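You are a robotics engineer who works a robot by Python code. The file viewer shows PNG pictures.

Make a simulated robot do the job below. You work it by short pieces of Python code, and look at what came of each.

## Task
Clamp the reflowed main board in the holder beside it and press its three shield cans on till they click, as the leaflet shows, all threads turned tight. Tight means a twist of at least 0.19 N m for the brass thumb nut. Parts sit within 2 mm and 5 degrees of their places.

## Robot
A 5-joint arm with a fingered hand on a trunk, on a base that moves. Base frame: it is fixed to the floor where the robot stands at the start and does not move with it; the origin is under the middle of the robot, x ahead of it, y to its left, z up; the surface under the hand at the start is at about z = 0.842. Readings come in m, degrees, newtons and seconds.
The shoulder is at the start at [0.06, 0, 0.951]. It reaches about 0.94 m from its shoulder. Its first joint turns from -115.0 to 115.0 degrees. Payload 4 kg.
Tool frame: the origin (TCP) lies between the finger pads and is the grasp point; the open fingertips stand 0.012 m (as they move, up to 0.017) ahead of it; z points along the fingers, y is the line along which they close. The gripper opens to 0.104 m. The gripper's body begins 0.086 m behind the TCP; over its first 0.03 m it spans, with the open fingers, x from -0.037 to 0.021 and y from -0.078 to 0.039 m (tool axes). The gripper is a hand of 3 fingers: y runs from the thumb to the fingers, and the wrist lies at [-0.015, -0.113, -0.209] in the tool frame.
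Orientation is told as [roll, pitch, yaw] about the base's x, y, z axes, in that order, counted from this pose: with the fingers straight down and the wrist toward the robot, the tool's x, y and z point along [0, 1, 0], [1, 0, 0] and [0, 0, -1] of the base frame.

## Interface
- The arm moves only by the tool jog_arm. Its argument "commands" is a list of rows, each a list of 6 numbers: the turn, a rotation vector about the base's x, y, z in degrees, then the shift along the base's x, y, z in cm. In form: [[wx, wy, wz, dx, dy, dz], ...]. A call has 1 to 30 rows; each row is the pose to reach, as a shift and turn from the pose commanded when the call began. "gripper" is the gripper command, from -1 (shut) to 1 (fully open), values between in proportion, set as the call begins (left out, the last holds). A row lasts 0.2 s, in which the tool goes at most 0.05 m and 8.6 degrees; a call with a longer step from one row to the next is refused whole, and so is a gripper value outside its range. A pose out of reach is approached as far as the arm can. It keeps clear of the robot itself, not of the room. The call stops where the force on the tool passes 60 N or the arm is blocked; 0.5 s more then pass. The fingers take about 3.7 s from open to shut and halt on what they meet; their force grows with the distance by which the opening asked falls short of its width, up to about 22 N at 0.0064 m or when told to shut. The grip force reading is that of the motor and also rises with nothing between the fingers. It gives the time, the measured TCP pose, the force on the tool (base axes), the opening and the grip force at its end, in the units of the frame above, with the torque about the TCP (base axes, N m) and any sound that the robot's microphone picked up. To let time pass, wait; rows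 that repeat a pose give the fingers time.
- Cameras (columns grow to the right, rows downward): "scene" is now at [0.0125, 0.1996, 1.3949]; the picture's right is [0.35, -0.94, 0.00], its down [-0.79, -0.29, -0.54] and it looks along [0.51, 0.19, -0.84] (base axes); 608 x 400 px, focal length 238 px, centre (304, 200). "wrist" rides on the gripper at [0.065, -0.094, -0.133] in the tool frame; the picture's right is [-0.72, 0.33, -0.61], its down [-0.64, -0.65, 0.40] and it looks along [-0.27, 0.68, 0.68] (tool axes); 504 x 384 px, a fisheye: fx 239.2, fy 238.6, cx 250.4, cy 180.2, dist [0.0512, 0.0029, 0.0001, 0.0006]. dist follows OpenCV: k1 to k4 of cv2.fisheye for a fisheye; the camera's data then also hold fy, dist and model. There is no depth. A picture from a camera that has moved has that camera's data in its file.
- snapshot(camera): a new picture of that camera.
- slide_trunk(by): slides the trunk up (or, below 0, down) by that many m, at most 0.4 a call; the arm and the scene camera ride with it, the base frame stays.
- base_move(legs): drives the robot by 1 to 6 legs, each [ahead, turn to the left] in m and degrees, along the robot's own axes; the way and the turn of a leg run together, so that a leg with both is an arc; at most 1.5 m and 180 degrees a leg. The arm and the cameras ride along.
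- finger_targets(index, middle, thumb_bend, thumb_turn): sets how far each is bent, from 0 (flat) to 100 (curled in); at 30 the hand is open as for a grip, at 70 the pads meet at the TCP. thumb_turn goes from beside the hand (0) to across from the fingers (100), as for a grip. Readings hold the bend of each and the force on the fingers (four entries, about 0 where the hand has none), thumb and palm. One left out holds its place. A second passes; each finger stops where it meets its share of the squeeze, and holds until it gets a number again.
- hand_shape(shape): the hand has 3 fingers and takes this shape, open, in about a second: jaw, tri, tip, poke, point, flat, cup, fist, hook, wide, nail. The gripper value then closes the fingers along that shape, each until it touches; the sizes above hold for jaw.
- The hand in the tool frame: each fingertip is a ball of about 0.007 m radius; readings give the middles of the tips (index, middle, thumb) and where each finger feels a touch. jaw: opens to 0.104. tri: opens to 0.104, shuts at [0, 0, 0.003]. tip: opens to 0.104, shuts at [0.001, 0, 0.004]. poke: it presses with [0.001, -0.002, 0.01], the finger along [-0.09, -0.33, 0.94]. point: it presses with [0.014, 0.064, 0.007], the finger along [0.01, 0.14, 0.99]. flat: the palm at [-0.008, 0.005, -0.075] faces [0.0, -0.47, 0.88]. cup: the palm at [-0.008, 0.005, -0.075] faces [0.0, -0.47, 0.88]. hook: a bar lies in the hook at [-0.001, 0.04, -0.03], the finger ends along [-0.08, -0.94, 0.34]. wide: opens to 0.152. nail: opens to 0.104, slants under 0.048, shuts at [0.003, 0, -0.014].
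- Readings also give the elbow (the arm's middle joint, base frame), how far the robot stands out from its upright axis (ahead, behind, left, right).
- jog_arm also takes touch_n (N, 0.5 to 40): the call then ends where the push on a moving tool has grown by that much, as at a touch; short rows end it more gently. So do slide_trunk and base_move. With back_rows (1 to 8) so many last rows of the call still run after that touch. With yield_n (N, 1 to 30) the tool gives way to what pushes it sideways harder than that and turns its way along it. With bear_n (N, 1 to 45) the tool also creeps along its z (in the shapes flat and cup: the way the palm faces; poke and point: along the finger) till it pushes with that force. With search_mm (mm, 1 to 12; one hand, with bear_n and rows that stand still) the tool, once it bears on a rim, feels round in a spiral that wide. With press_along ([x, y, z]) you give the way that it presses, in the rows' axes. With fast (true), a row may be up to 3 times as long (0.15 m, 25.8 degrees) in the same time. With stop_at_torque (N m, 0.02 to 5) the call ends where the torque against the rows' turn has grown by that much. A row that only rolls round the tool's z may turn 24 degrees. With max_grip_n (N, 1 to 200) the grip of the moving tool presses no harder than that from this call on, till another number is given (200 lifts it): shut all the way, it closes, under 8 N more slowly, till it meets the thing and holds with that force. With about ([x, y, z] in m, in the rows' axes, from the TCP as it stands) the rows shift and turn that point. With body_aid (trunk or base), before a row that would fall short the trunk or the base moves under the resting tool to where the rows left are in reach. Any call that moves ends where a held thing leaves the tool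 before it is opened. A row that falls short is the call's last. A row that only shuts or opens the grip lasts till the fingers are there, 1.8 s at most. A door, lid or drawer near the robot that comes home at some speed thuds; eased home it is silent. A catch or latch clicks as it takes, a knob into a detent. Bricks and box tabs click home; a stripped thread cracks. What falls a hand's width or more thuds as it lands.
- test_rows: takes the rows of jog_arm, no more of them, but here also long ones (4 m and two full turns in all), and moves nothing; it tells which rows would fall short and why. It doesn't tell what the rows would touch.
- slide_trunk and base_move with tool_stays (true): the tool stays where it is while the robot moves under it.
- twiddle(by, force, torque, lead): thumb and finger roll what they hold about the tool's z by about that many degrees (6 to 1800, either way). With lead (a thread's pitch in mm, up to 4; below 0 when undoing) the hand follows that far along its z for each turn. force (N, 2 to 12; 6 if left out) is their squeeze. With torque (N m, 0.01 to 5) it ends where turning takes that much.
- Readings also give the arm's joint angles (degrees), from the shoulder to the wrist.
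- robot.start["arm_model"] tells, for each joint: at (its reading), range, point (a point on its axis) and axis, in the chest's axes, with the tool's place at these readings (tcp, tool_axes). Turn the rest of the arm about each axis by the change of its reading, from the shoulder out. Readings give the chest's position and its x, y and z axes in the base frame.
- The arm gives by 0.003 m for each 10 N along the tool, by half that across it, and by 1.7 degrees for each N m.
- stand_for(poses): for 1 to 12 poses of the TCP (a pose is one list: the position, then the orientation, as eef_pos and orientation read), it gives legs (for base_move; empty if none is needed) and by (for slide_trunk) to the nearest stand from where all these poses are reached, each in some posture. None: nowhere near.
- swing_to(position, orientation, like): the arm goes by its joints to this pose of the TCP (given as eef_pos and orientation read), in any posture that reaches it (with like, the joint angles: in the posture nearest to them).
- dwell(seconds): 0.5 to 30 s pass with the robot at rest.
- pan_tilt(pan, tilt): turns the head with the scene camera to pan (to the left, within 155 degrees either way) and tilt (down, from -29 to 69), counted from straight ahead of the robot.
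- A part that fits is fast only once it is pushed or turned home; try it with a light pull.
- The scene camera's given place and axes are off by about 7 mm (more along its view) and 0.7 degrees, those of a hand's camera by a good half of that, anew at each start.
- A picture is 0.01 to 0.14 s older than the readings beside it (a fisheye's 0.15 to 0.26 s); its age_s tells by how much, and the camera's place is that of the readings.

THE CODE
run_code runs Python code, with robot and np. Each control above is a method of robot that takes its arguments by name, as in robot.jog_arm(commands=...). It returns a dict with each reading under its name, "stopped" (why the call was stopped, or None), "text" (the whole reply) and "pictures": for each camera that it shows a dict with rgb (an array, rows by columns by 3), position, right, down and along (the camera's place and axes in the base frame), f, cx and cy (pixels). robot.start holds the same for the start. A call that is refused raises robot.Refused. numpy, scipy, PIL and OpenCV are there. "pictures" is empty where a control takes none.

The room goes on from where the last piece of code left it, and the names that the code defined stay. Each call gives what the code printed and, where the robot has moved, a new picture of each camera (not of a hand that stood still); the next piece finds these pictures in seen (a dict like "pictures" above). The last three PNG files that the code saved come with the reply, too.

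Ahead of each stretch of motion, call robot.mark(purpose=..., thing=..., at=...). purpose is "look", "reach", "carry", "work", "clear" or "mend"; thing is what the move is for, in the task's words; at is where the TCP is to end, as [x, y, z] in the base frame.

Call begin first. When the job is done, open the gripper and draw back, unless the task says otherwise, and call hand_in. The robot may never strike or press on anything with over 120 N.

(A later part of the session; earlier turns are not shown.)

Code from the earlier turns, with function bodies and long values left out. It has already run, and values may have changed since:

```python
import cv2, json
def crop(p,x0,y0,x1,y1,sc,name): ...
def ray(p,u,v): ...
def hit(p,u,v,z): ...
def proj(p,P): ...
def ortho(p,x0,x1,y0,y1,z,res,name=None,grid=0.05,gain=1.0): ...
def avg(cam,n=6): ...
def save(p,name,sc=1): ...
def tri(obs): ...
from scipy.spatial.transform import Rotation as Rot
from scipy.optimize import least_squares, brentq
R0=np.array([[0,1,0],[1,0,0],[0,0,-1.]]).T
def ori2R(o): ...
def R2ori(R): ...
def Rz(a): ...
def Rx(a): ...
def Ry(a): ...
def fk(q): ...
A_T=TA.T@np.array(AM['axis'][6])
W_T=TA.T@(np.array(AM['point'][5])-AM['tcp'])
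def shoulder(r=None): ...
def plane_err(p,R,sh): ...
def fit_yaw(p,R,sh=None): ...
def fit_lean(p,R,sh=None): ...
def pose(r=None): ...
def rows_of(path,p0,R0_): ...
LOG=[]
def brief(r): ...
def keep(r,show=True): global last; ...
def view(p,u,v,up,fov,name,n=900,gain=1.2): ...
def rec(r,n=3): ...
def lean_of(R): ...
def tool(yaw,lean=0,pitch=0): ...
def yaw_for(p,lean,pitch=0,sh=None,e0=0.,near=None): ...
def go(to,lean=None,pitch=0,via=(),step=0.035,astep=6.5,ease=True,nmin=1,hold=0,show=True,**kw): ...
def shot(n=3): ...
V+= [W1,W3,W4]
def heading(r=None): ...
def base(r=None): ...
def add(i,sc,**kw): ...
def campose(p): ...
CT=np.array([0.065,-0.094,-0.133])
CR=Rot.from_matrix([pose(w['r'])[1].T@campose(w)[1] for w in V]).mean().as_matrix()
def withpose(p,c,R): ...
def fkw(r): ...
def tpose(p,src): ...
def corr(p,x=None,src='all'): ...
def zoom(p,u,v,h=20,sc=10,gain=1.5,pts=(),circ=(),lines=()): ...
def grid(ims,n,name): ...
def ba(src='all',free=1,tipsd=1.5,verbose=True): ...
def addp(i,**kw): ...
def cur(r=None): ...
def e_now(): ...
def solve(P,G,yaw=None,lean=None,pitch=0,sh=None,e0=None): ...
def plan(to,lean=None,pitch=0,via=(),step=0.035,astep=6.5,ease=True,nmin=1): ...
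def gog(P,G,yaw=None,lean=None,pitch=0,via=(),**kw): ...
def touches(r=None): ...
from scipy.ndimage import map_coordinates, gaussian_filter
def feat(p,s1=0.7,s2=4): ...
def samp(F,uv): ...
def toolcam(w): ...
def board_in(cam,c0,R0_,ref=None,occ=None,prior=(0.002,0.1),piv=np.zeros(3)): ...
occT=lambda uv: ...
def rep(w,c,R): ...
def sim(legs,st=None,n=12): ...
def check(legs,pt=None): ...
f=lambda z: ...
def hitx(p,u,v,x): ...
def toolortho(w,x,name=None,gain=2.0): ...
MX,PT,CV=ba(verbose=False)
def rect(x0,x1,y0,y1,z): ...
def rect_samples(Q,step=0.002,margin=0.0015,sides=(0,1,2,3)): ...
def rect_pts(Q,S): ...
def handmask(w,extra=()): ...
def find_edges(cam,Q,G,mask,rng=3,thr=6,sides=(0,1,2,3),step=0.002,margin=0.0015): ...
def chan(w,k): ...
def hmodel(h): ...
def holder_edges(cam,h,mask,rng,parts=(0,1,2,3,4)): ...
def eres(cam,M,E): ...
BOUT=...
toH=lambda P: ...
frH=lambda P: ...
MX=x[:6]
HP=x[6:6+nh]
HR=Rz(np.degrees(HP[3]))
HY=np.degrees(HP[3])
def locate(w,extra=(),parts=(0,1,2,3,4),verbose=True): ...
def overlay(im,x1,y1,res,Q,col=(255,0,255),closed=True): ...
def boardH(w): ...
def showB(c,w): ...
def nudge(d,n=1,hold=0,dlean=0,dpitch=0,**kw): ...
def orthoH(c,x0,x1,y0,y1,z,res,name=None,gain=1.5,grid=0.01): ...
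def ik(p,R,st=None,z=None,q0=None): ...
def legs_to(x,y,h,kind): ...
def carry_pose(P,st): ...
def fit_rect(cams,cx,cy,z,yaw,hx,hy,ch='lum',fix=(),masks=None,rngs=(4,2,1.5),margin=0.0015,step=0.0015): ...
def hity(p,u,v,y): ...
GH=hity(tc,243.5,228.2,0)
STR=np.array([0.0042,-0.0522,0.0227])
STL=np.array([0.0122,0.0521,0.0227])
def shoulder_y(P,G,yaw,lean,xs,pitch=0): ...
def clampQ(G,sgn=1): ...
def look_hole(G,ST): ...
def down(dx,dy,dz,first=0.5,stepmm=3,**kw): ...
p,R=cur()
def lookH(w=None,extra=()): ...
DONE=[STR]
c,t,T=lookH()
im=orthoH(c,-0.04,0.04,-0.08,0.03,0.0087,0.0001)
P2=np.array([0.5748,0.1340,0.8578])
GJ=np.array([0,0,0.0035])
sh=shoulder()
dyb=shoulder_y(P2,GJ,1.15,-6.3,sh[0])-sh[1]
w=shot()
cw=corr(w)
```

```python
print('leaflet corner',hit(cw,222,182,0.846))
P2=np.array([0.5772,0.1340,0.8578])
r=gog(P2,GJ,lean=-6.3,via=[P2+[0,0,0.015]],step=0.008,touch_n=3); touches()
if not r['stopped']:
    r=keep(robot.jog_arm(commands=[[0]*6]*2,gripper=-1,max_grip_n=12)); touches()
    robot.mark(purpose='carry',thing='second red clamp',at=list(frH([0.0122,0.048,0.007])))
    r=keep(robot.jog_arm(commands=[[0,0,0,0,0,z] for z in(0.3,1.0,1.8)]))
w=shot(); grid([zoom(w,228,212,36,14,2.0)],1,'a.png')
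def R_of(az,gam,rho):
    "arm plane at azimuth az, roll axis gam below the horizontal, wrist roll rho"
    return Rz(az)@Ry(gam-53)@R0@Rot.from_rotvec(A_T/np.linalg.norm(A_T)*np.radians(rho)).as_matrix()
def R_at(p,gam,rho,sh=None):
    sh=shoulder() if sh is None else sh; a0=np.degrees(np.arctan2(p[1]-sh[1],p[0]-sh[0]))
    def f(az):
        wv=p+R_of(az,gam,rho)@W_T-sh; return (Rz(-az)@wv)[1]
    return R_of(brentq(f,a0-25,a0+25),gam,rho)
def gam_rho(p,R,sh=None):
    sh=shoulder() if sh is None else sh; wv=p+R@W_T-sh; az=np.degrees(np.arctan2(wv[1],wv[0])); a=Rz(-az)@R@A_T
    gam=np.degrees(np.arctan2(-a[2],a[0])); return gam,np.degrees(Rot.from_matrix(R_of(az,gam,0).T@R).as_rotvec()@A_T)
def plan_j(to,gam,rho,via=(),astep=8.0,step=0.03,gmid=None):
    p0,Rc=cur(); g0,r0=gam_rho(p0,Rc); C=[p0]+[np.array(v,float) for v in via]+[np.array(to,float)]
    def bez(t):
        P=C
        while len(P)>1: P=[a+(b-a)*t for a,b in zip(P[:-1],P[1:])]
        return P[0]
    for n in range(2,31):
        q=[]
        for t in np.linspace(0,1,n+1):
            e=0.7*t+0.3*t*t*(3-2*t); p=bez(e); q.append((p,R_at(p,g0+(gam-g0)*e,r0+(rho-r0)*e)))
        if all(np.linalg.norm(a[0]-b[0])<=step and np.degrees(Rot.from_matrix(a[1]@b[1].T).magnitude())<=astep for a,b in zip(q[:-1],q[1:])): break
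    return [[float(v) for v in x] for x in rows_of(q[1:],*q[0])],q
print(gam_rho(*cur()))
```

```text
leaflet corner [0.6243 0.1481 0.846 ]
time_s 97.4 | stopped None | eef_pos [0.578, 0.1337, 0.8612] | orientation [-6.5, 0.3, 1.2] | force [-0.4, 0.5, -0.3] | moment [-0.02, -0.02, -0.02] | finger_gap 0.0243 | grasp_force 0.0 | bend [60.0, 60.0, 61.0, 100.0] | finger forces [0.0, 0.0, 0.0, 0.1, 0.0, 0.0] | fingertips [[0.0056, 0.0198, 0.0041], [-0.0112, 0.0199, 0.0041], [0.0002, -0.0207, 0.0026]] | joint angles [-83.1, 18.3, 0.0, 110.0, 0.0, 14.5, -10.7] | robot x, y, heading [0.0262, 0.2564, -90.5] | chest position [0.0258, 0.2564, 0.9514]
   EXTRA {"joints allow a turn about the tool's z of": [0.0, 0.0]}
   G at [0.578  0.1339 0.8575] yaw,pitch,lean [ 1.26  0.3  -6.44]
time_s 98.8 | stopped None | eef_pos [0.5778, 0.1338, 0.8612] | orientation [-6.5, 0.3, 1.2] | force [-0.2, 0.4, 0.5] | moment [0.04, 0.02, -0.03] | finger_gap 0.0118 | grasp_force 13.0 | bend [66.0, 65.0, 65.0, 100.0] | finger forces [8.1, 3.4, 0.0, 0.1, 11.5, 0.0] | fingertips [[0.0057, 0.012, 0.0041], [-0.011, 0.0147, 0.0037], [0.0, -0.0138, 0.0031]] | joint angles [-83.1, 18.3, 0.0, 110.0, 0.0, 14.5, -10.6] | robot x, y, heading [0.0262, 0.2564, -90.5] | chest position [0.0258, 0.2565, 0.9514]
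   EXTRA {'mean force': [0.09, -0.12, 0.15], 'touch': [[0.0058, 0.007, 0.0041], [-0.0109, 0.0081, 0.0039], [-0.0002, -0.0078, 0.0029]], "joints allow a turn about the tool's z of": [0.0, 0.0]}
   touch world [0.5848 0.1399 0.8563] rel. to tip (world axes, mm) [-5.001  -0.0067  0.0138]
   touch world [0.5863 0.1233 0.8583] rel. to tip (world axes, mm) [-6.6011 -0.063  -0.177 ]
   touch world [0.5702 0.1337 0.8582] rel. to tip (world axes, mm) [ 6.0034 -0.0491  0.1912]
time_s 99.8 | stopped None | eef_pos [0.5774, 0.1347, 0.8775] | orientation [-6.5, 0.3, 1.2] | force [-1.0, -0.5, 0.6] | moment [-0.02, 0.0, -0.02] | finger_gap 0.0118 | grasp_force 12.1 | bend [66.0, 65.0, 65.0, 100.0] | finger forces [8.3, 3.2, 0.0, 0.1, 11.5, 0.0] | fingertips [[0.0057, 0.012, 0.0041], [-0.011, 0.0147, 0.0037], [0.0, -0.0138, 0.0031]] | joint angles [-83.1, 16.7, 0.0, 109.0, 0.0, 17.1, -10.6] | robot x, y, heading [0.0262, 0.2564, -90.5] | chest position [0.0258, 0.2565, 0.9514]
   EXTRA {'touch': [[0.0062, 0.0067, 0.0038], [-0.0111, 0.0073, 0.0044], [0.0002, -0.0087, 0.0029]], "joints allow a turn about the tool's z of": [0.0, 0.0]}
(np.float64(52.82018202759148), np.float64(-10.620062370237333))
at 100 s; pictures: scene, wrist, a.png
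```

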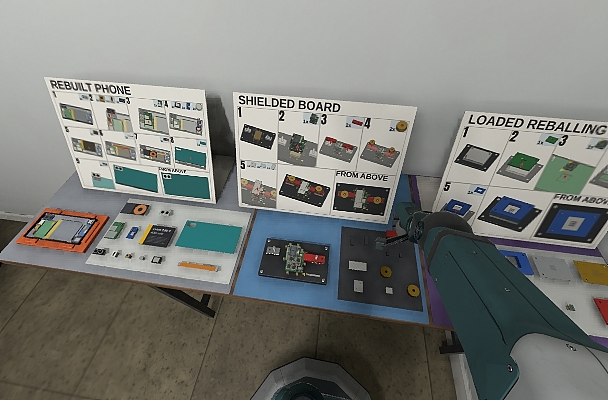

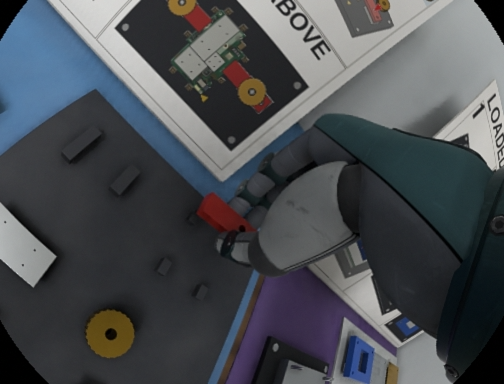

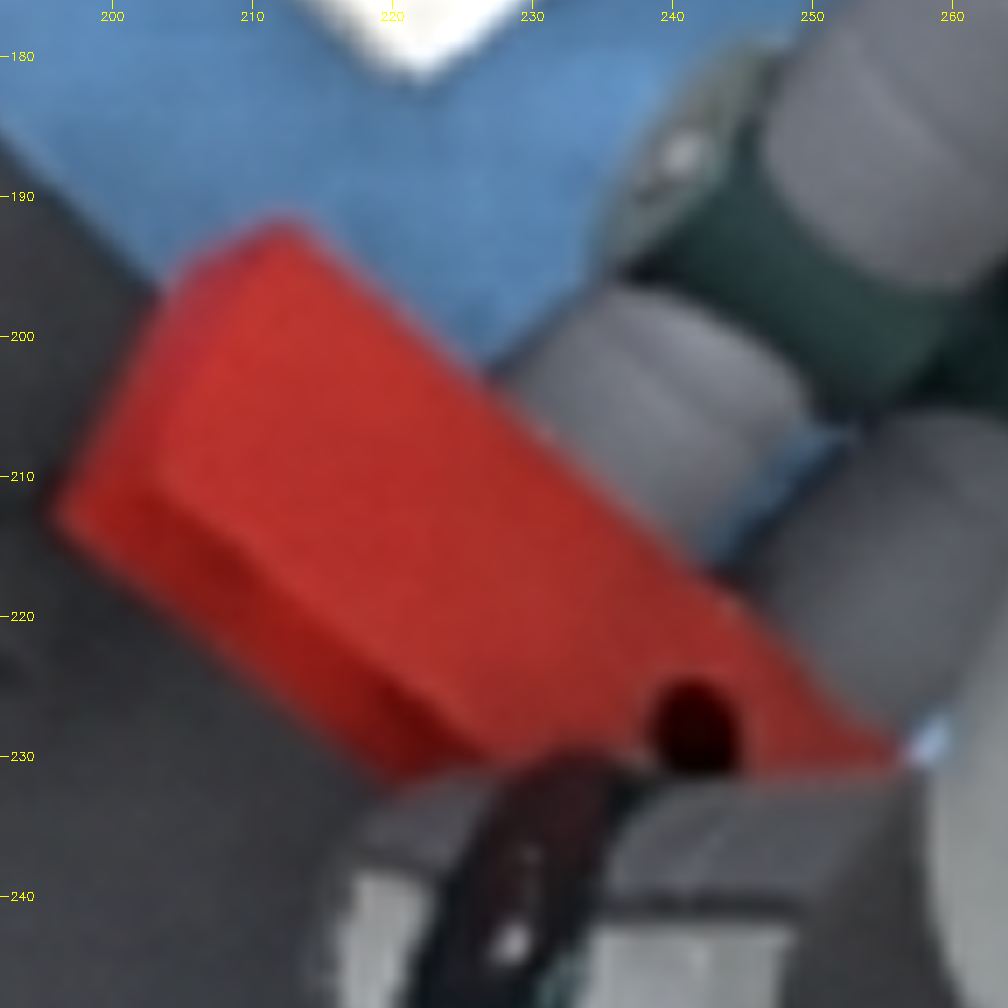

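```python
def fit_body(tc,pts,edges,extra,c0,R0_,prior=(0.003,0.05)):
    def P(x): return c0+x[:3],R0_@Rot.from_rotvec(x[3:]).as_matrix()
    def res(x):
        c,R=P(x); o=[]
        for X,u in pts: o+=list((proj(tc,c+R@np.array(X))-u)/0.4)
        for A,B,u in edges:
            L=proj(tc,c+(np.array(A)+np.linspace(0,1,60)[:,None]*(np.array(B)-A))@R.T); k=min(np.linalg.norm(L-u,axis=1).argmin(),58); d=L[k+1]-L[k]; d/=np.linalg.norm(d)
            o.append(((u-L[k])@[-d[1],d[0]])/0.3)
        return np.r_[o,extra(c,R),x[:3]/prior[0],x[3:]/prior[1]]
    so=least_squares(res,np.zeros(6),x_scale=1e-3); print('res',so.fun.round(1)); return P(so.x)
tch=np.mean([q['touch'] for q in LOG[-2:]],0)
L=0.0322
cC,RC=fit_body(toolcam(w),[((L,.008,0),(212.2,190.6)),((L,-.008,0),(202.3,209.3)),((L,-.008,.008),(195.2,212.3)),((L,.008,.008),(205.3,194.6)),((0,0,0),(241.6,229.3))],
  [((L,.008,0),(-.02,.008,0),(226,202.7)),((L,.008,0),(-.02,.008,0),(243,216.8)),((L,-.008,0),(-.02,-.008,0),(227.5,230.3)),((L,-.008,.008),(-.02,-.008,.008),(220.3,232.5))],
  lambda c,R:(((tch-c)@R)[:,1]-[.0079,.0079,-.0079])/0.0003,np.array([-.004,0,-.002]),Ry(6.4))
print(cC,Rot.from_matrix(RC).as_euler('xyz',degrees=True))
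Rt=tool(180+HY)@RC.T; yt,pt_,lt=lean_of(Rt); print(yt,pt_,lt)
sh=shoulder(); ys=shoulder_y(frH(STL),cC,yt,lt,sh[0],pt_); dyb=ys-sh[1]; print(dyb)
tF=frH(STL+[0,0,0.022])-Rt@cC-[0.001,dyb,0]; g,rho=gam_rho(tF,Rt); print(tF,g,rho)
rows,q=plan_j(tF,g,rho,via=[[0.51,0.135,0.915],[0.49,0.135,0.915]]); print(len(rows)); print(robot.test_rows(commands=rows)['text'])
print(ik(*q[-1],q0=[-90,40,60,100,170]))
nL=np.array([-0.857,0,0.516]); pL=PT['lBL']
for nm,v in(('wrist',W_T),('cam',CT),('knuckle',[0,0.05,-0.06]),('thumb',[0,-0.055,-0.05])): print(nm,min((p+R@v-pL)@nL for p,R in q).round(3),min((p+R@v)[2] for p,R in q).round(3))
```

```text
res [ 0.2  0.3 -0.7  0.2  0.1  0.2  0.5 -0.8  0.9 -1.1 -0.2 -1.7  0.5  0.3 -0.5 -0.2  1.   0.  -0.2  0.  -0.  -0.2 -0.9]
[-0.004  -0.0005 -0.0019] [-0.3351  5.8854 -2.5821]
178.5313961259276 0.07012575922378975 -5.894506398922135
0.31727047340088543
[0.4855 0.1124 0.907 ] 127.32791137845514 170.23410151640292
29
would fall short: row 29 (row 29: the arm can't take that pose from this posture; short by 0.003 m and 356.0 degrees; another posture of the arm reaches the last pose; with body_aid the robot looks for a place from which the rows are in reach)
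fingertips at the last pose, as now bent (base frame): [[0.473, 0.106, 0.903], [0.472, 0.123, 0.905], [0.499, 0.111, 0.904]]
(array([-81. ,  37. ,  72.6, 107.8, 170.2]), np.float64(0.0001))
wrist 0.153 1.088
cam 0.128 1.004
knuckle 0.035 0.927
thumb 0.12 0.928
at 100 s; pictures: scene, wrist
```

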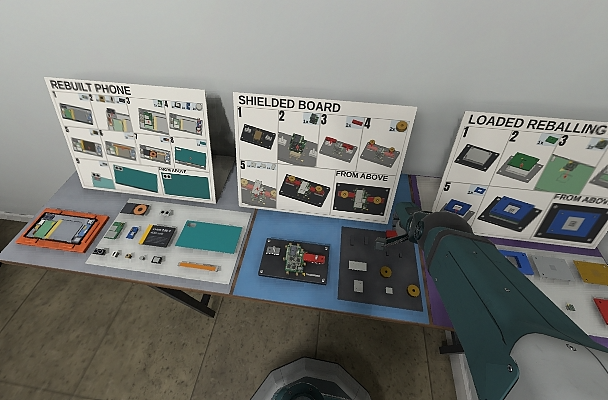

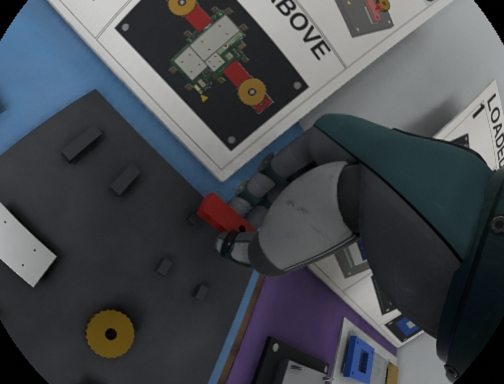

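```python
def rows_of(path,p0,R0_):
    out=[];prev=np.zeros(3)
    for p,R in path:
        v=Rot.from_matrix(R@R0_.T).as_rotvec(degrees=True); n=np.linalg.norm(v)
        if n>90:
            v2=v-360*v/n
            if np.linalg.norm(v2-prev)<np.linalg.norm(v-prev): v=v2
        prev=v; out.append(list(np.round(np.r_[v,(p-p0)*100],4)))
    return out
lt=-6.2; Rt=tool(yt,lt,0); ys=shoulder_y(frH(STL),cC,yt,lt,sh[0],0); dyb=ys-sh[1]
tF=frH(STL+[0,0,0.022])-Rt@cC-[0.001,dyb,0]; g,rho=gam_rho(tF,Rt); print(dyb,g,rho)
rows,q=plan_j(tF,g,rho,via=[[0.51,0.135,0.915],[0.49,0.135,0.915]]); tt=robot.test_rows(commands=rows)['text']; print(tt)
if tt.startswith('every'):
    r=keep(robot.jog_arm(commands=rows)); print(lean_of(cur()[1]))
    if not r['stopped'] and abs(r['eef_pos'][2]-tF[2])<0.004:
        r=keep(robot.base_move(legs=[[-float(dyb),0]])); print(heading(),base())
        def look_hole(G,RG,ST):
            w=shot(); Q=np.vstack([G+rect(-0.0195,0.0322,-0.008,0.008,z)@RG.T for z in(0,0.008)]); tc=toolcam(w); c,t,T=lookH(w,[proj(tc,Q)])
            print('hole top - stud top (mm)',(toH(t+T@G)-ST)*1e3,'clamp ypl',np.round(lean_of(T@RG),2))
            grid([zoom(c,210,200,100,5,1.8,lines=[proj(c,Q) for Q in hmodel(HP)[3:]],pts=[proj(c,frH(ST)),proj(tc,G)])],1,'c.png')
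            grid([zoom(w,228,212,36,12,2.0,lines=[proj(tc,Q[:4]),proj(tc,Q[4:])],pts=[proj(tc,G)])],1,'a.png'); return c,t,T
        c,t,T=look_hole(cC,RC,STL)
```

```text
0.32014093910497066 127.43969626622268 169.75133094822652
every row is in reach
fingertips at the last pose, as now bent (base frame): [[0.473, 0.103, 0.903], [0.472, 0.12, 0.905], [0.499, 0.108, 0.904]]
time_s 106.1 | stopped None | eef_pos [0.4854, 0.1091, 0.9072] | orientation [-6.1, -0.2, 178.4] | force [0.7, 0.1, -0.5] | moment [0.02, -0.03, -0.02] | finger_gap 0.0118 | grasp_force 12.3 | bend [66.0, 66.0, 65.0, 100.0] | finger forces [8.0, 3.4, 0.0, 0.1, 11.5, 0.1] | fingertips [[0.0057, 0.012, 0.0041], [-0.0118, 0.0127, 0.003], [0.0011, -0.0143, 0.0029]] | joint angles [-80.6, 37.4, 0.0, 71.8, 0.0, 108.4, 169.9] | robot x, y, heading [0.0262, 0.2564, -90.5] | chest position [0.0256, 0.2565, 0.9514]
   EXTRA {'touch': [[0.0051, 0.0079, 0.0036], [-0.0114, 0.0079, 0.0035], [0.0012, -0.0085, 0.0033]], "joints allow a turn about the tool's z of": [0.0, 0.0]}
(np.float64(178.35673947001254), np.float64(-0.1664491351392435), np.float64(-6.114072999107486))
time_s 108.2 | stopped None | eef_pos [0.4872, 0.4307, 0.9062] | orientation [-6.1, -0.2, 178.5] | force [-0.7, -0.1, -0.9] | moment [0.02, 0.01, 0.0] | finger_gap 0.0111 | grasp_force 12.6 | bend [66.0, 66.0, 66.0, 100.0] | finger forces [7.8, 3.6, 0.0, 0.1, 11.6, 0.0] | fingertips [[0.0057, 0.012, 0.0041], [-0.0097, 0.0127, 0.004], [0.0011, -0.0143, 0.0029]] | joint angles [-80.6, 37.3, 0.0, 72.0, 0.0, 108.3, 169.8] | robot x, y, heading [0.0277, 0.5778, -90.2] | chest position [0.0274, 0.5778, 0.9503]
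   EXTRA {'touch': [[0.0062, 0.0068, 0.0035], [-0.0096, 0.0084, 0.0043], [0.0013, -0.0089, 0.0021]]}
-90.32085301131784 [0.0274 0.5778]
   locate n 84 med 0.05 tcp shift [-0.6527  2.3352  0.8459]
hole top - stud top (mm) [ 0.3967  3.0551 22.4284] clamp ypl [-179.06   -0.2    -0.32]
at 108 s; pictures: scene, wrist, c.png, a.png
```

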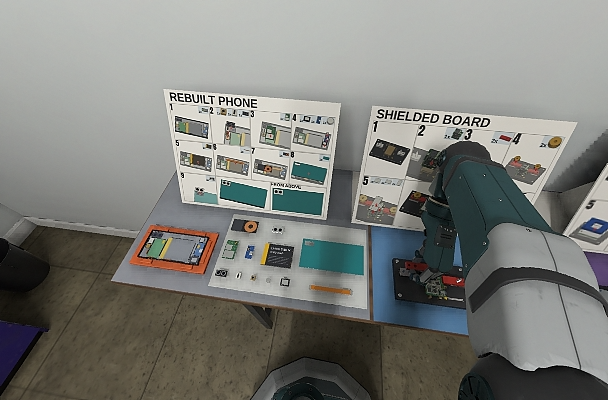

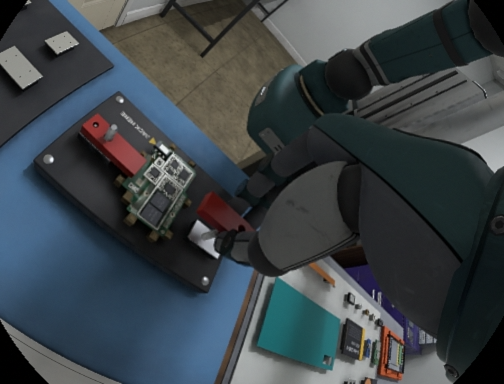

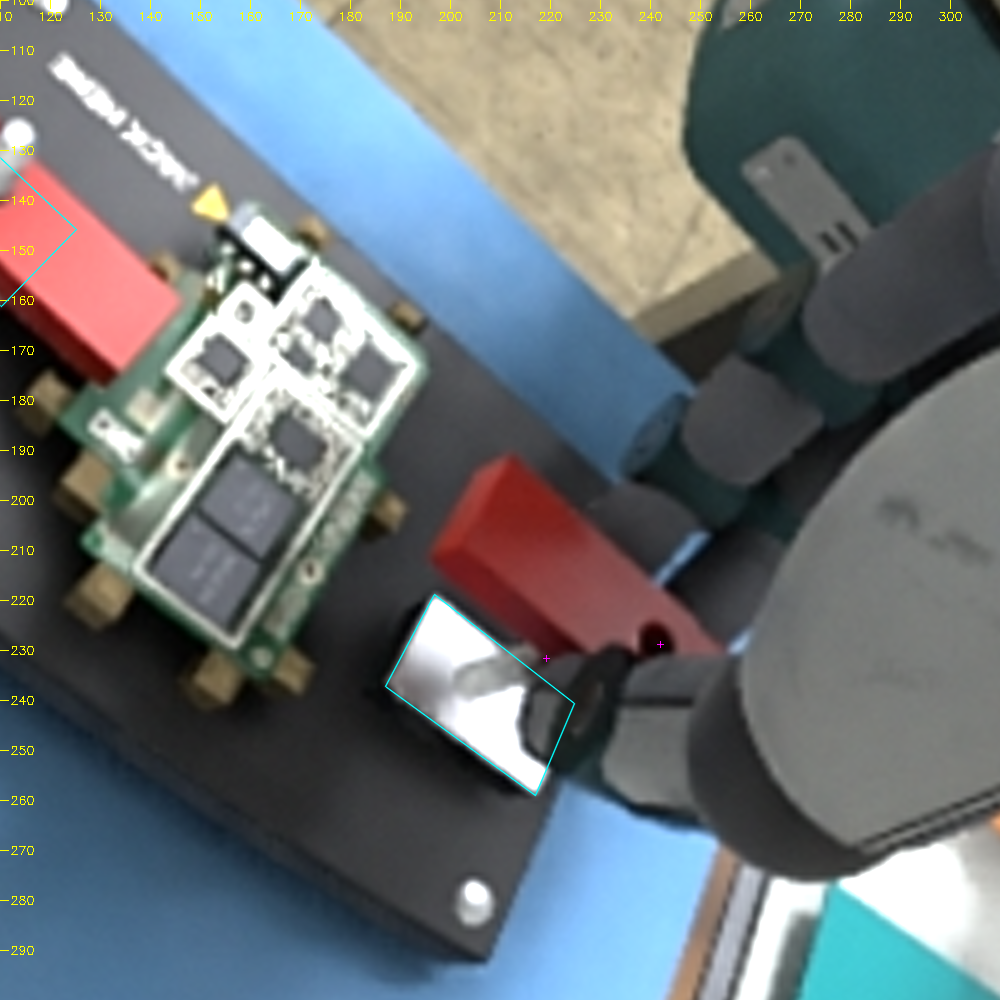

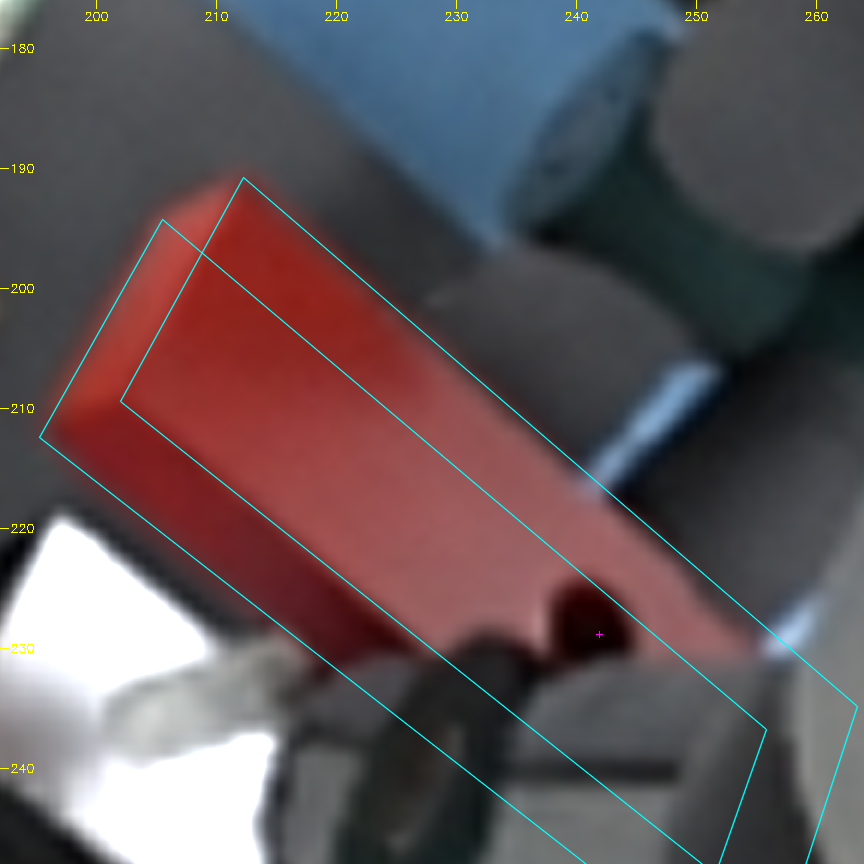

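```python
def locate(w,extra=(),parts=(0,1,2,3,4),verbose=True):
    m=handmask(w,extra); d=np.zeros(6)
    for rng in(5,2.5,1.5):
        Ee=holder_edges(corr(w,MX+d),HP,m,rng,parts); M=hmodel(HP)
        so=least_squares(lambda d:np.r_[eres(corr(w,MX+d),M,Ee)*0.5,d/np.array([.0012]*3+[.002]*3)*0.3],d,loss='cauchy',f_scale=0.3,x_scale=1e-3); d=so.x
    c=corr(w,MX+d); Rm=CR@Rot.from_rotvec(MX[3:]).as_matrix(); T=campose(c)[1]@Rm.T; t=c['position']-T@(CT+CR@MX[:3])
    if verbose: print('   locate n',len(so.fun),'med',np.median(np.abs(so.fun)).round(3),'tcp shift',(t-tpose(w,'all')[0])*1e3,'rot',np.degrees(d[3:]).round(2))
    return c,t,T
cC=cC+[0.0002,0,0.0003]
r=nudge([-0.3,-2.9,-11.5],n=3,hold=1)
c,t,T=look_hole(cC,RC,STL)
```

```text
Traceback (most recent call last):
  File "code55", line 11, in <module>
    r=nudge([-0.3,-2.9,-11.5],n=3,hold=1)
  File "code34", line 5, in nudge
    return go(p+np.array(d,float)*1e-3,l+dlean,pi+dpitch,nmin=n,hold=hold,ease=False,**kw)
  File "code11", line 33, in go
    return keep(robot.jog_arm(commands=[[float(x) for x in q] for q in rows],**kw),show)
                ~~~~~~~~~~~~~^^^^^^^^^^^^^^^^^^^^^^^^^^^^^^^^^^^^^^^^^^^^^^^^^^^^^
Refused: the rows must be a list of 1 to 30 entries
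at 108 s; pictures: none, as the robot has not moved
```

```python
def plan(to,lean=None,pitch=0,via=(),step=0.035,astep=6.5,ease=True,nmin=1):
    p0,Rc=cur(); y0,pi0,l0=lean_of(Rc); e0=plane_err(p0,Rc,shoulder()); lean=l0 if lean is None else lean; pitch=pi0 if pitch is None else pitch
    C=[p0]+[np.array(v,float) for v in via]+[np.array(to,float)]
    def bez(t):
        P=C
        while len(P)>1: P=[a+(b-a)*t for a,b in zip(P[:-1],P[1:])]
        return P[0]
    for n in range(nmin,31):
        path=[]; y=y0
        try:
            for t in np.linspace(0,1,n+1)[1:]:
                e=0.5*t+0.5*t*t*(3-2*t) if ease else t
                p=bez(e); l=l0+(lean-l0)*e; pi=pi0+(pitch-pi0)*e; y=yaw_for(p,l,pi,e0=e0,near=y)
                path.append((p,tool(y,l,pi)))
        except ValueError: continue
        q=[(p0,Rc)]+path
        if all(np.linalg.norm(a[0]-b[0])<=step and np.degrees(Rot.from_matrix(a[1]@b[1].T).magnitude())<=astep for a,b in zip(q[:-1],q[1:])): return rows_of(path,p0,Rc)
    raise RuntimeError('no path')
p,R=cur(); rr=np.array(plan(p+np.array([-0.3,-2.9,-11.5])*1e-3,None,None,nmin=3)); print(rr); assert np.abs(rr[:,:3]).max()<2
r=nudge([-0.3,-2.9,-11.5],n=3,hold=1)
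c,t,T=look_hole(cC,RC,STL)
```

```text
[[ 0.     -0.     -0.1054 -0.0089 -0.0859 -0.3407]
 [ 0.     -0.     -0.2503 -0.0211 -0.2041 -0.8093]
 [ 0.     -0.     -0.3556 -0.03   -0.29   -1.15  ]]
time_s 109.4 | stopped None | eef_pos [0.4874, 0.4289, 0.8974] | orientation [-6.4, -0.2, 178.3] | force [0.3, -0.6, -0.9] | moment [-0.01, 0.02, -0.01] | finger_gap 0.0111 | grasp_force 12.5 | bend [66.0, 66.0, 66.0, 100.0] | finger forces [7.9, 3.7, 0.1, 0.0, 11.4, 0.0] | fingertips [[0.0057, 0.012, 0.0041], [-0.0097, 0.0127, 0.004], [0.0011, -0.0143, 0.0029]] | joint angles [-80.3, 37.9, 0.0, 72.9, 0.0, 106.9, 169.5] | robot x, y, heading [0.0277, 0.5776, -90.2] | chest position [0.0274, 0.5778, 0.9503]
   EXTRA {'touch': [[0.006, 0.0071, 0.0043], [-0.0108, 0.008, 0.0041], [0.0013, -0.0087, 0.0027]], "joints allow a turn about the tool's z of": [0.0, 0.0]}
   locate n 62 med 0.05 tcp shift [-1.0316  0.2182  0.3701] rot [-0.02 -0.01  0.04]
hole top - stud top (mm) [-0.5305 -1.5912 10.6101] clamp ypl [-179.12   -0.25   -0.47]
at 109 s; pictures: scene, wrist, c.png, a.png
```

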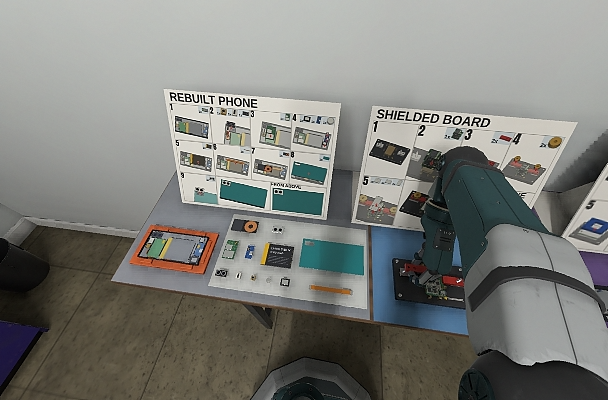

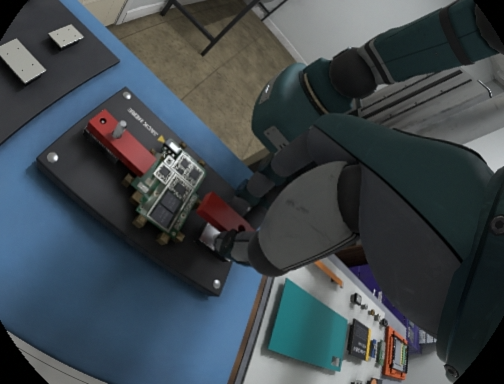

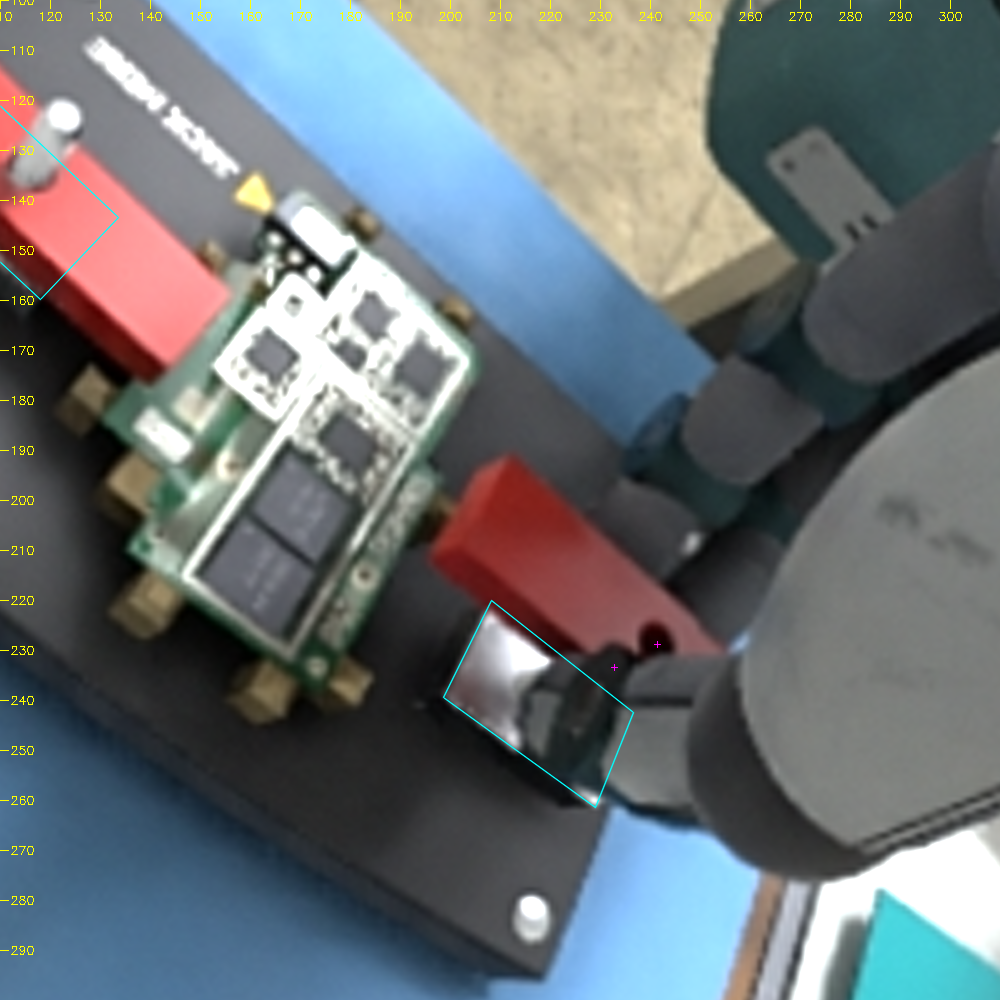

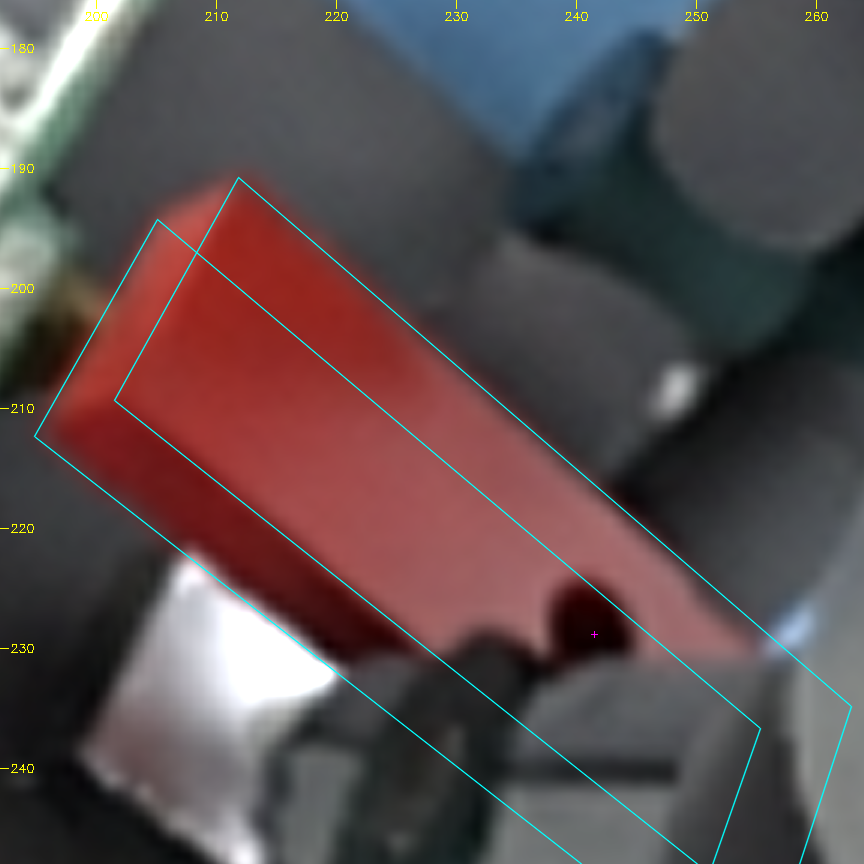

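```python
def blob(cam,P,rad,ch,mask,frac=0.3):
    g=np.arange(-rad,rad+1e-9,0.0002); X,Y=np.meshgrid(g,g); Pw=P+np.stack([X,Y,0*X],-1); uv=proj(cam,Pw); rr=np.hypot(X,Y)
    if map_coordinates(mask,[uv[...,1],uv[...,0]],order=0,cval=1)[rr<rad*0.85].any(): return None
    I=map_coordinates(ch,[uv[...,1],uv[...,0]],order=1); bg=np.percentile(I[(rr>rad*0.85)&(rr<=rad)],40); fg=np.percentile(I[rr<=rad],80)
    if fg-bg<15: return None
    m=((I>bg+frac*(fg-bg))&(rr<=rad)).astype(np.uint8); n,lab,stt,_=cv2.connectedComponentsWithStats(m); k=1+stt[1:,4].argmax(); m=lab==k
    if (rr[m]>rad*0.97).any(): return None
    return proj(cam,Pw[m].mean(0))
LM={k:toH(PT[k]) for k in('sFL','sFR','sNL','sNR','tri')}
def blobs(cam,mask):
    a=chan(cam,'red');y=chan(cam,'yellow'); o={}
    for k,v in LM.items():
        u=blob(cam,frH(v),0.0062,y if k=='tri' else a,mask,0.45)
        if u is not None: o[k]=u
    return o
FR={'big':np.array([0.0112,0.0073,0.0202,0.0091]),'mid':np.array([-0.0198,0.0042,0.0088,0.012]),'small':np.array([-0.0028,-0.0096,0.0061,0.0055])}; FZ=np.array([0.0021,0.0])
def frameQ(f,fz): return frH((rect(f[0]-f[2],f[0]+f[2],f[1]-f[3],f[1]+f[3],fz[0]))@Rz(np.degrees(fz[1])).T)
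def ridges(cam,Q,mask,rng):
    a=np.asarray(cam['rgb'],float); G=gaussian_filter(np.minimum(a[...,0],a[...,2]),0.5)
    S=rect_samples(Q,0.0015,0.0015); P,D,N=rect_pts(Q,S); u=proj(cam,P); d=proj(cam,P+D*1e-4)-u; d/=np.linalg.norm(d,axis=1)[:,None]; n=np.c_[-d[:,1],d[:,0]]
    ts=np.arange(-rng,rng+.01,0.1); L=u[:,None]+ts[None,:,None]*n[:,None]
    f=lambda L:np.mean([map_coordinates(G,[(L+k*d[:,None])[...,1],(L+k*d[:,None])[...,0]],order=3,mode='nearest') for k in(-1.5,0,1.5)],0)
    g=2*f(L)-f(L-1.3*n[:,None])-f(L+1.3*n[:,None]); k=g.argmax(1)
    ok=(g.max(1)>8)&(k>0)&(k<len(ts)-1)&(map_coordinates(mask,[u[:,1],u[:,0]],order=0,cval=1)==0)
    return ([a for a,o in zip(S,ok) if o],(u+ts[k][:,None]*n)[ok],n[ok]) if ok.any() else None
def occl(cw,done):
    return [proj(cw,frH(np.vstack([rect(S[0]-.009,S[0]+.009,*sorted([S[1]*1.38,S[1]*0.38]),z) for z in(0,0.009)]))) for S in done]+[proj(cw,frH(np.vstack([rect(S[0]-h,S[0]+h,S[1]-h,S[1]+h,z) for z in(0.009,0.024)]))) for S,h in zip((STR,STL),NUTH)]
NUTH=[0.003,0.003]
def heldQ(w,G,RG): return proj(toolcam(w),np.vstack([G+rect(-0.0195,0.0322,-0.008,0.008,z)@RG.T for z in(0,0.008)]))
sel=[]
for i,w in enumerate(V):
    p=w['r']['eef_pos']; tm=w['r']['time_s']
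    if tm>66 and p[1]>0.3:
        ex=occl(corr(w),[STR] if tm>89 else [])+([heldQ(w,GH,np.eye(3))] if 83<tm<91 else [])+([heldQ(w,cC,RC)] if tm>100 else [])
        sel.append((w,handmask(w,ex),locate(w,ex,parts=(1,2,3,4),verbose=False)[0])); print(i,tm,p)
kl=list(LM); kf=list(FR); nv=len(sel); x=np.r_[np.ravel([LM[k] for k in kl]),np.ravel([FR[k] for k in kf]),FZ,np.zeros(6*nv)]; x00=x.copy(); cams=[c for _,_,c in sel]; M=hmodel(HP)
for it,rg in enumerate((1.6,1.2,1.0)):
    D=[(holder_edges(c,HP,m,2,(1,2,3,4)),blobs(c,m),[ridges(c,frameQ(x[15+4*j:19+4*j],x[27:29]),m,rg) for j in range(3)]) for (w,m,_),c in zip(sel,cams)]
    def res(x):
        o=[(x[:15]-x00[:15])/0.0004*0.3,x[29:]/np.tile([.0012]*3+[.002]*3,nv)*0.3]; Qs=[frameQ(x[15+4*j:19+4*j],x[27:29]) for j in range(3)]
        for a,((w,m,_),(Ee,B,Rd)) in enumerate(zip(sel,D)):
            c=corr(w,MX+x[29+6*a:35+6*a]); o.append(eres(c,M,Ee)*0.5)
            for k,u in B.items(): j=kl.index(k); o.append(np.tile(proj(c,frH(x[3*j:3*j+3]))-u,4)*0.7)
            o+=[eres(c,[Qs[j]],[(0,)+e])*0.5 for j,e in enumerate(Rd) if e]
        return np.concatenate(o)
    so=least_squares(res,x,loss='cauchy',f_scale=0.3,x_scale=1e-3,max_nfev=15); x=so.x; cams=[corr(w,MX+x[29+6*a:35+6*a]) for a,(w,_,_) in enumerate(sel)]
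    print(len(so.fun),np.median(np.abs(so.fun)),[list(d[1]) for d in D])
LM=dict(zip(kl,x[:15].reshape(-1,3))); FR=dict(zip(kf,x[15:27].reshape(-1,4))); FZ=x[27:29]
print({k:(v*1e3).round(2) for k,v in LM.items()},{k:(v*1e3).round(2) for k,v in FR.items()},FZ[0]*1e3,np.degrees(FZ[1]))
def cam2tool(c):
    Rm=CR@Rot.from_rotvec(MX[3:]).as_matrix(); T=campose(c)[1]@Rm.T; return c['position']-T@(CT+CR@MX[:3]),T
for (w,_,_),c in zip(sel,cams):
    t,T=cam2tool(c); tm=w['r']['time_s']; print(tm,(t-tpose(w,'all')[0])*1e3,(toH(t+T@GH)-STR)*1e3 if tm<100 else (toH(t+T@cC)-STL)*1e3)
c=cams[-1]; grid([zoom(c,150,190,110,5,1.2,lines=[proj(c,frameQ(FR[k],FZ)) for k in kf],pts=[proj(c,frH(v)) for v in list(LM.values())+[STR]]+list(np.vstack([e[2] for e in D[-1][0]])))],1,'a.png')
```

```text
24 66.6 [0.5294, 0.391, 0.9373]
29 85.9 [0.4805, 0.3354, 0.9044]
30 87.0 [0.4813, 0.3338, 0.8951]
31 89.5 [0.4821, 0.3318, 0.8735]
32 90.3 [0.4827, 0.3323, 0.8724]
33 92.6 [0.5117, 0.3325, 0.9156]
36 108.2 [0.4872, 0.4307, 0.9062]
37 109.4 [0.4874, 0.4289, 0.8974]
2637 0.041804977264764245 [['sFL', 'sFR', 'sNL', 'sNR', 'tri'], ['sFL', 'sNL', 'tri'], ['sFL', 'sNL', 'tri'], ['sNL', 'tri'], ['sNL', 'tri'], ['sFL', 'sNL', 'sNR', 'tri'], ['sFR', 'sNR', 'tri'], ['sFR', 'sNR', 'tri']]
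2641 0.042501877497521545 [['sFL', 'sFR', 'sNL', 'sNR', 'tri'], ['sFL', 'sNL', 'tri'], ['sFL', 'sNL', 'tri'], ['sNL', 'tri'], ['sNL', 'tri'], ['sFL', 'sNL', 'sNR', 'tri'], ['sFR', 'sNR', 'tri'], ['sFR', 'sNR', 'tri']]
2642 0.04865813259768423 [['sFL', 'sFR', 'sNL', 'sNR', 'tri'], ['sFL', 'sNL', 'tri'], ['sFL', 'sNL', 'tri'], ['sNL', 'tri'], ['sNL', 'tri'], ['sFL', 'sNL', 'sNR', 'tri'], ['sFR', 'sNR', 'tri'], ['sFR', 'sNR', 'tri']]
{'sFL': array([40.61, 74.66, -7.86]), 'sFR': array([ 40.18, -74.29,  -7.3 ]), 'sNL': array([-40.05,  74.59,  -7.79]), 'sNR': array([-40.24, -74.15,  -7.1 ]), 'tri': array([-31.98, -27.39,  -7.69])} {'big': array([11.5 ,  7.21, 20.02,  8.96]), 'mid': array([-19.59,   4.41,   8.71,  11.76]), 'small': array([-2.61, -9.47,  5.98,  5.47])} 2.118715120114988 0.2230013365886188
66.6 [-0.3359  0.2168 -0.5009] [53.6297 57.6248 50.9512]
85.9 [ 0.6252 -1.1553  0.3643] [-0.2648  1.0668 21.2949]
87.0 [ 0.1552  0.1556 -0.0537] [ 0.1381  0.6528 10.598 ]
89.5 [ 0.3804  0.5641 -1.0659] [  0.8356  -0.4251 -11.3625]
90.3 [ 0.4325  0.1186 -0.4801] [  0.8797  -0.381  -12.1454]
92.6 [-0.1617  0.5255 -0.7187] [29.9683 -0.4571 31.1658]
108.2 [-0.6518  2.6461  0.8508] [ 0.3915  3.2044 22.1062]
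109.4 [-0.8674  0.5083  0.5228] [-0.3634 -1.2998 10.7557]
at 109 s; pictures: a.png
```

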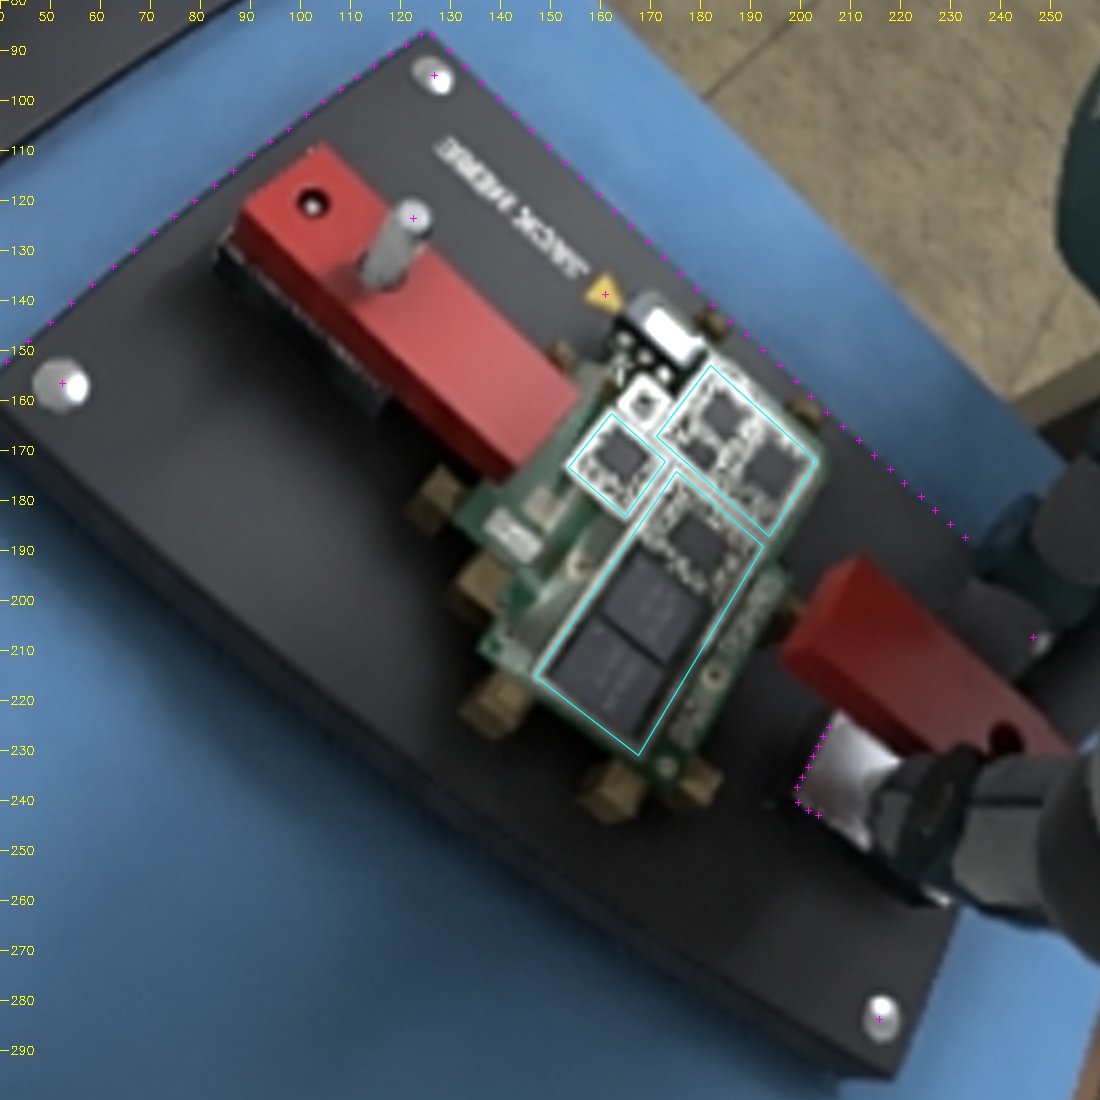

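```python
OPEN=['big','mid','small']
def lookH(w=None,extra=(),verbose=True):
    w=w or shot(); m=handmask(w,list(extra)+occl(corr(w),DONE)); d=np.zeros(6); M=hmodel(HP); Qs=[frameQ(FR[k],FZ) for k in OPEN]
    parts=(1,2)+((4,) if len(DONE)<2 else ())
    for rng,rg in((5,0),(2.5,1.6),(1.5,1.1)):
        c=corr(w,MX+d); Ee=holder_edges(c,HP,m,rng,parts); B=blobs(c,m); Rd=[ridges(c,Q,m,rg) for Q in Qs] if rg else []
        def res(d):
            c=corr(w,MX+d); o=[d/np.array([.0012]*3+[.002]*3)*0.3]+([eres(c,M,Ee)*0.5] if Ee else [])
            o+=[np.tile(proj(c,frH(LM[k]))-u,4)*0.7 for k,u in B.items()]+[eres(c,[Q],[(0,)+e])*0.5 for Q,e in zip(Qs,Rd) if e]
            return np.concatenate(o)
        so=least_squares(res,d,loss='cauchy' if rg else 'soft_l1',f_scale=0.3,x_scale=1e-3); d=so.x
    c=corr(w,MX+d); t,T=cam2tool(c)
    if verbose: print('   locate n',len(so.fun),list(B),'med',np.median(np.abs(so.fun)).round(3),'tcp shift',((t-tpose(w,'all')[0])*1e3).round(2))
    return c,t,T
BIAS=np.array([0.0004,-0.0006,-0.0008]); cC=cC+BIAS
r=nudge([-0.2,1.5,-1.0],hold=1)
c,t,T=look_hole(cC,RC,STL); e=(toH(t+T@cC)-STL)*1e3
if np.hypot(*e[:2])<1.0:
    r=down(-e[0]*0.7,-e[1]*0.7,e[2]+13.5,touch_n=4); touches(); c,t,T=look_hole(cC,RC,STL)
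```

```text
time_s 109.8 | stopped None | eef_pos [0.4878, 0.4293, 0.8949] | orientation [-6.3, -0.2, 178.3] | force [0.1, -0.1, -0.3] | moment [-0.02, 0.0, 0.0] | finger_gap 0.0111 | grasp_force 12.0 | bend [66.0, 66.0, 66.0, 100.0] | finger forces [7.8, 3.7, 0.1, 0.0, 11.5, 0.0] | fingertips [[0.0057, 0.012, 0.0041], [-0.0097, 0.0127, 0.004], [0.0011, -0.0143, 0.0029]] | joint angles [-80.4, 37.9, 0.0, 73.0, 0.0, 106.7, 169.6] | robot x, y, heading [0.0277, 0.5776, -90.2] | chest position [0.0275, 0.5778, 0.9503]
   EXTRA {'touch': [[0.0063, 0.007, 0.0041], [-0.01, 0.0076, 0.0041], [0.0002, -0.009, 0.0027]], "joints allow a turn about the tool's z of": [0.0, 0.0]}
   locate n 262 ['sFR', 'sNR', 'tri'] med 0.049 tcp shift [-0.94  0.25  1.35]
hole top - stud top (mm) [ 0.6284 -1.2879 11.0915] clamp ypl [-179.12   -0.17   -0.33]
at 110 s; pictures: scene, wrist, c.png, a.png
```

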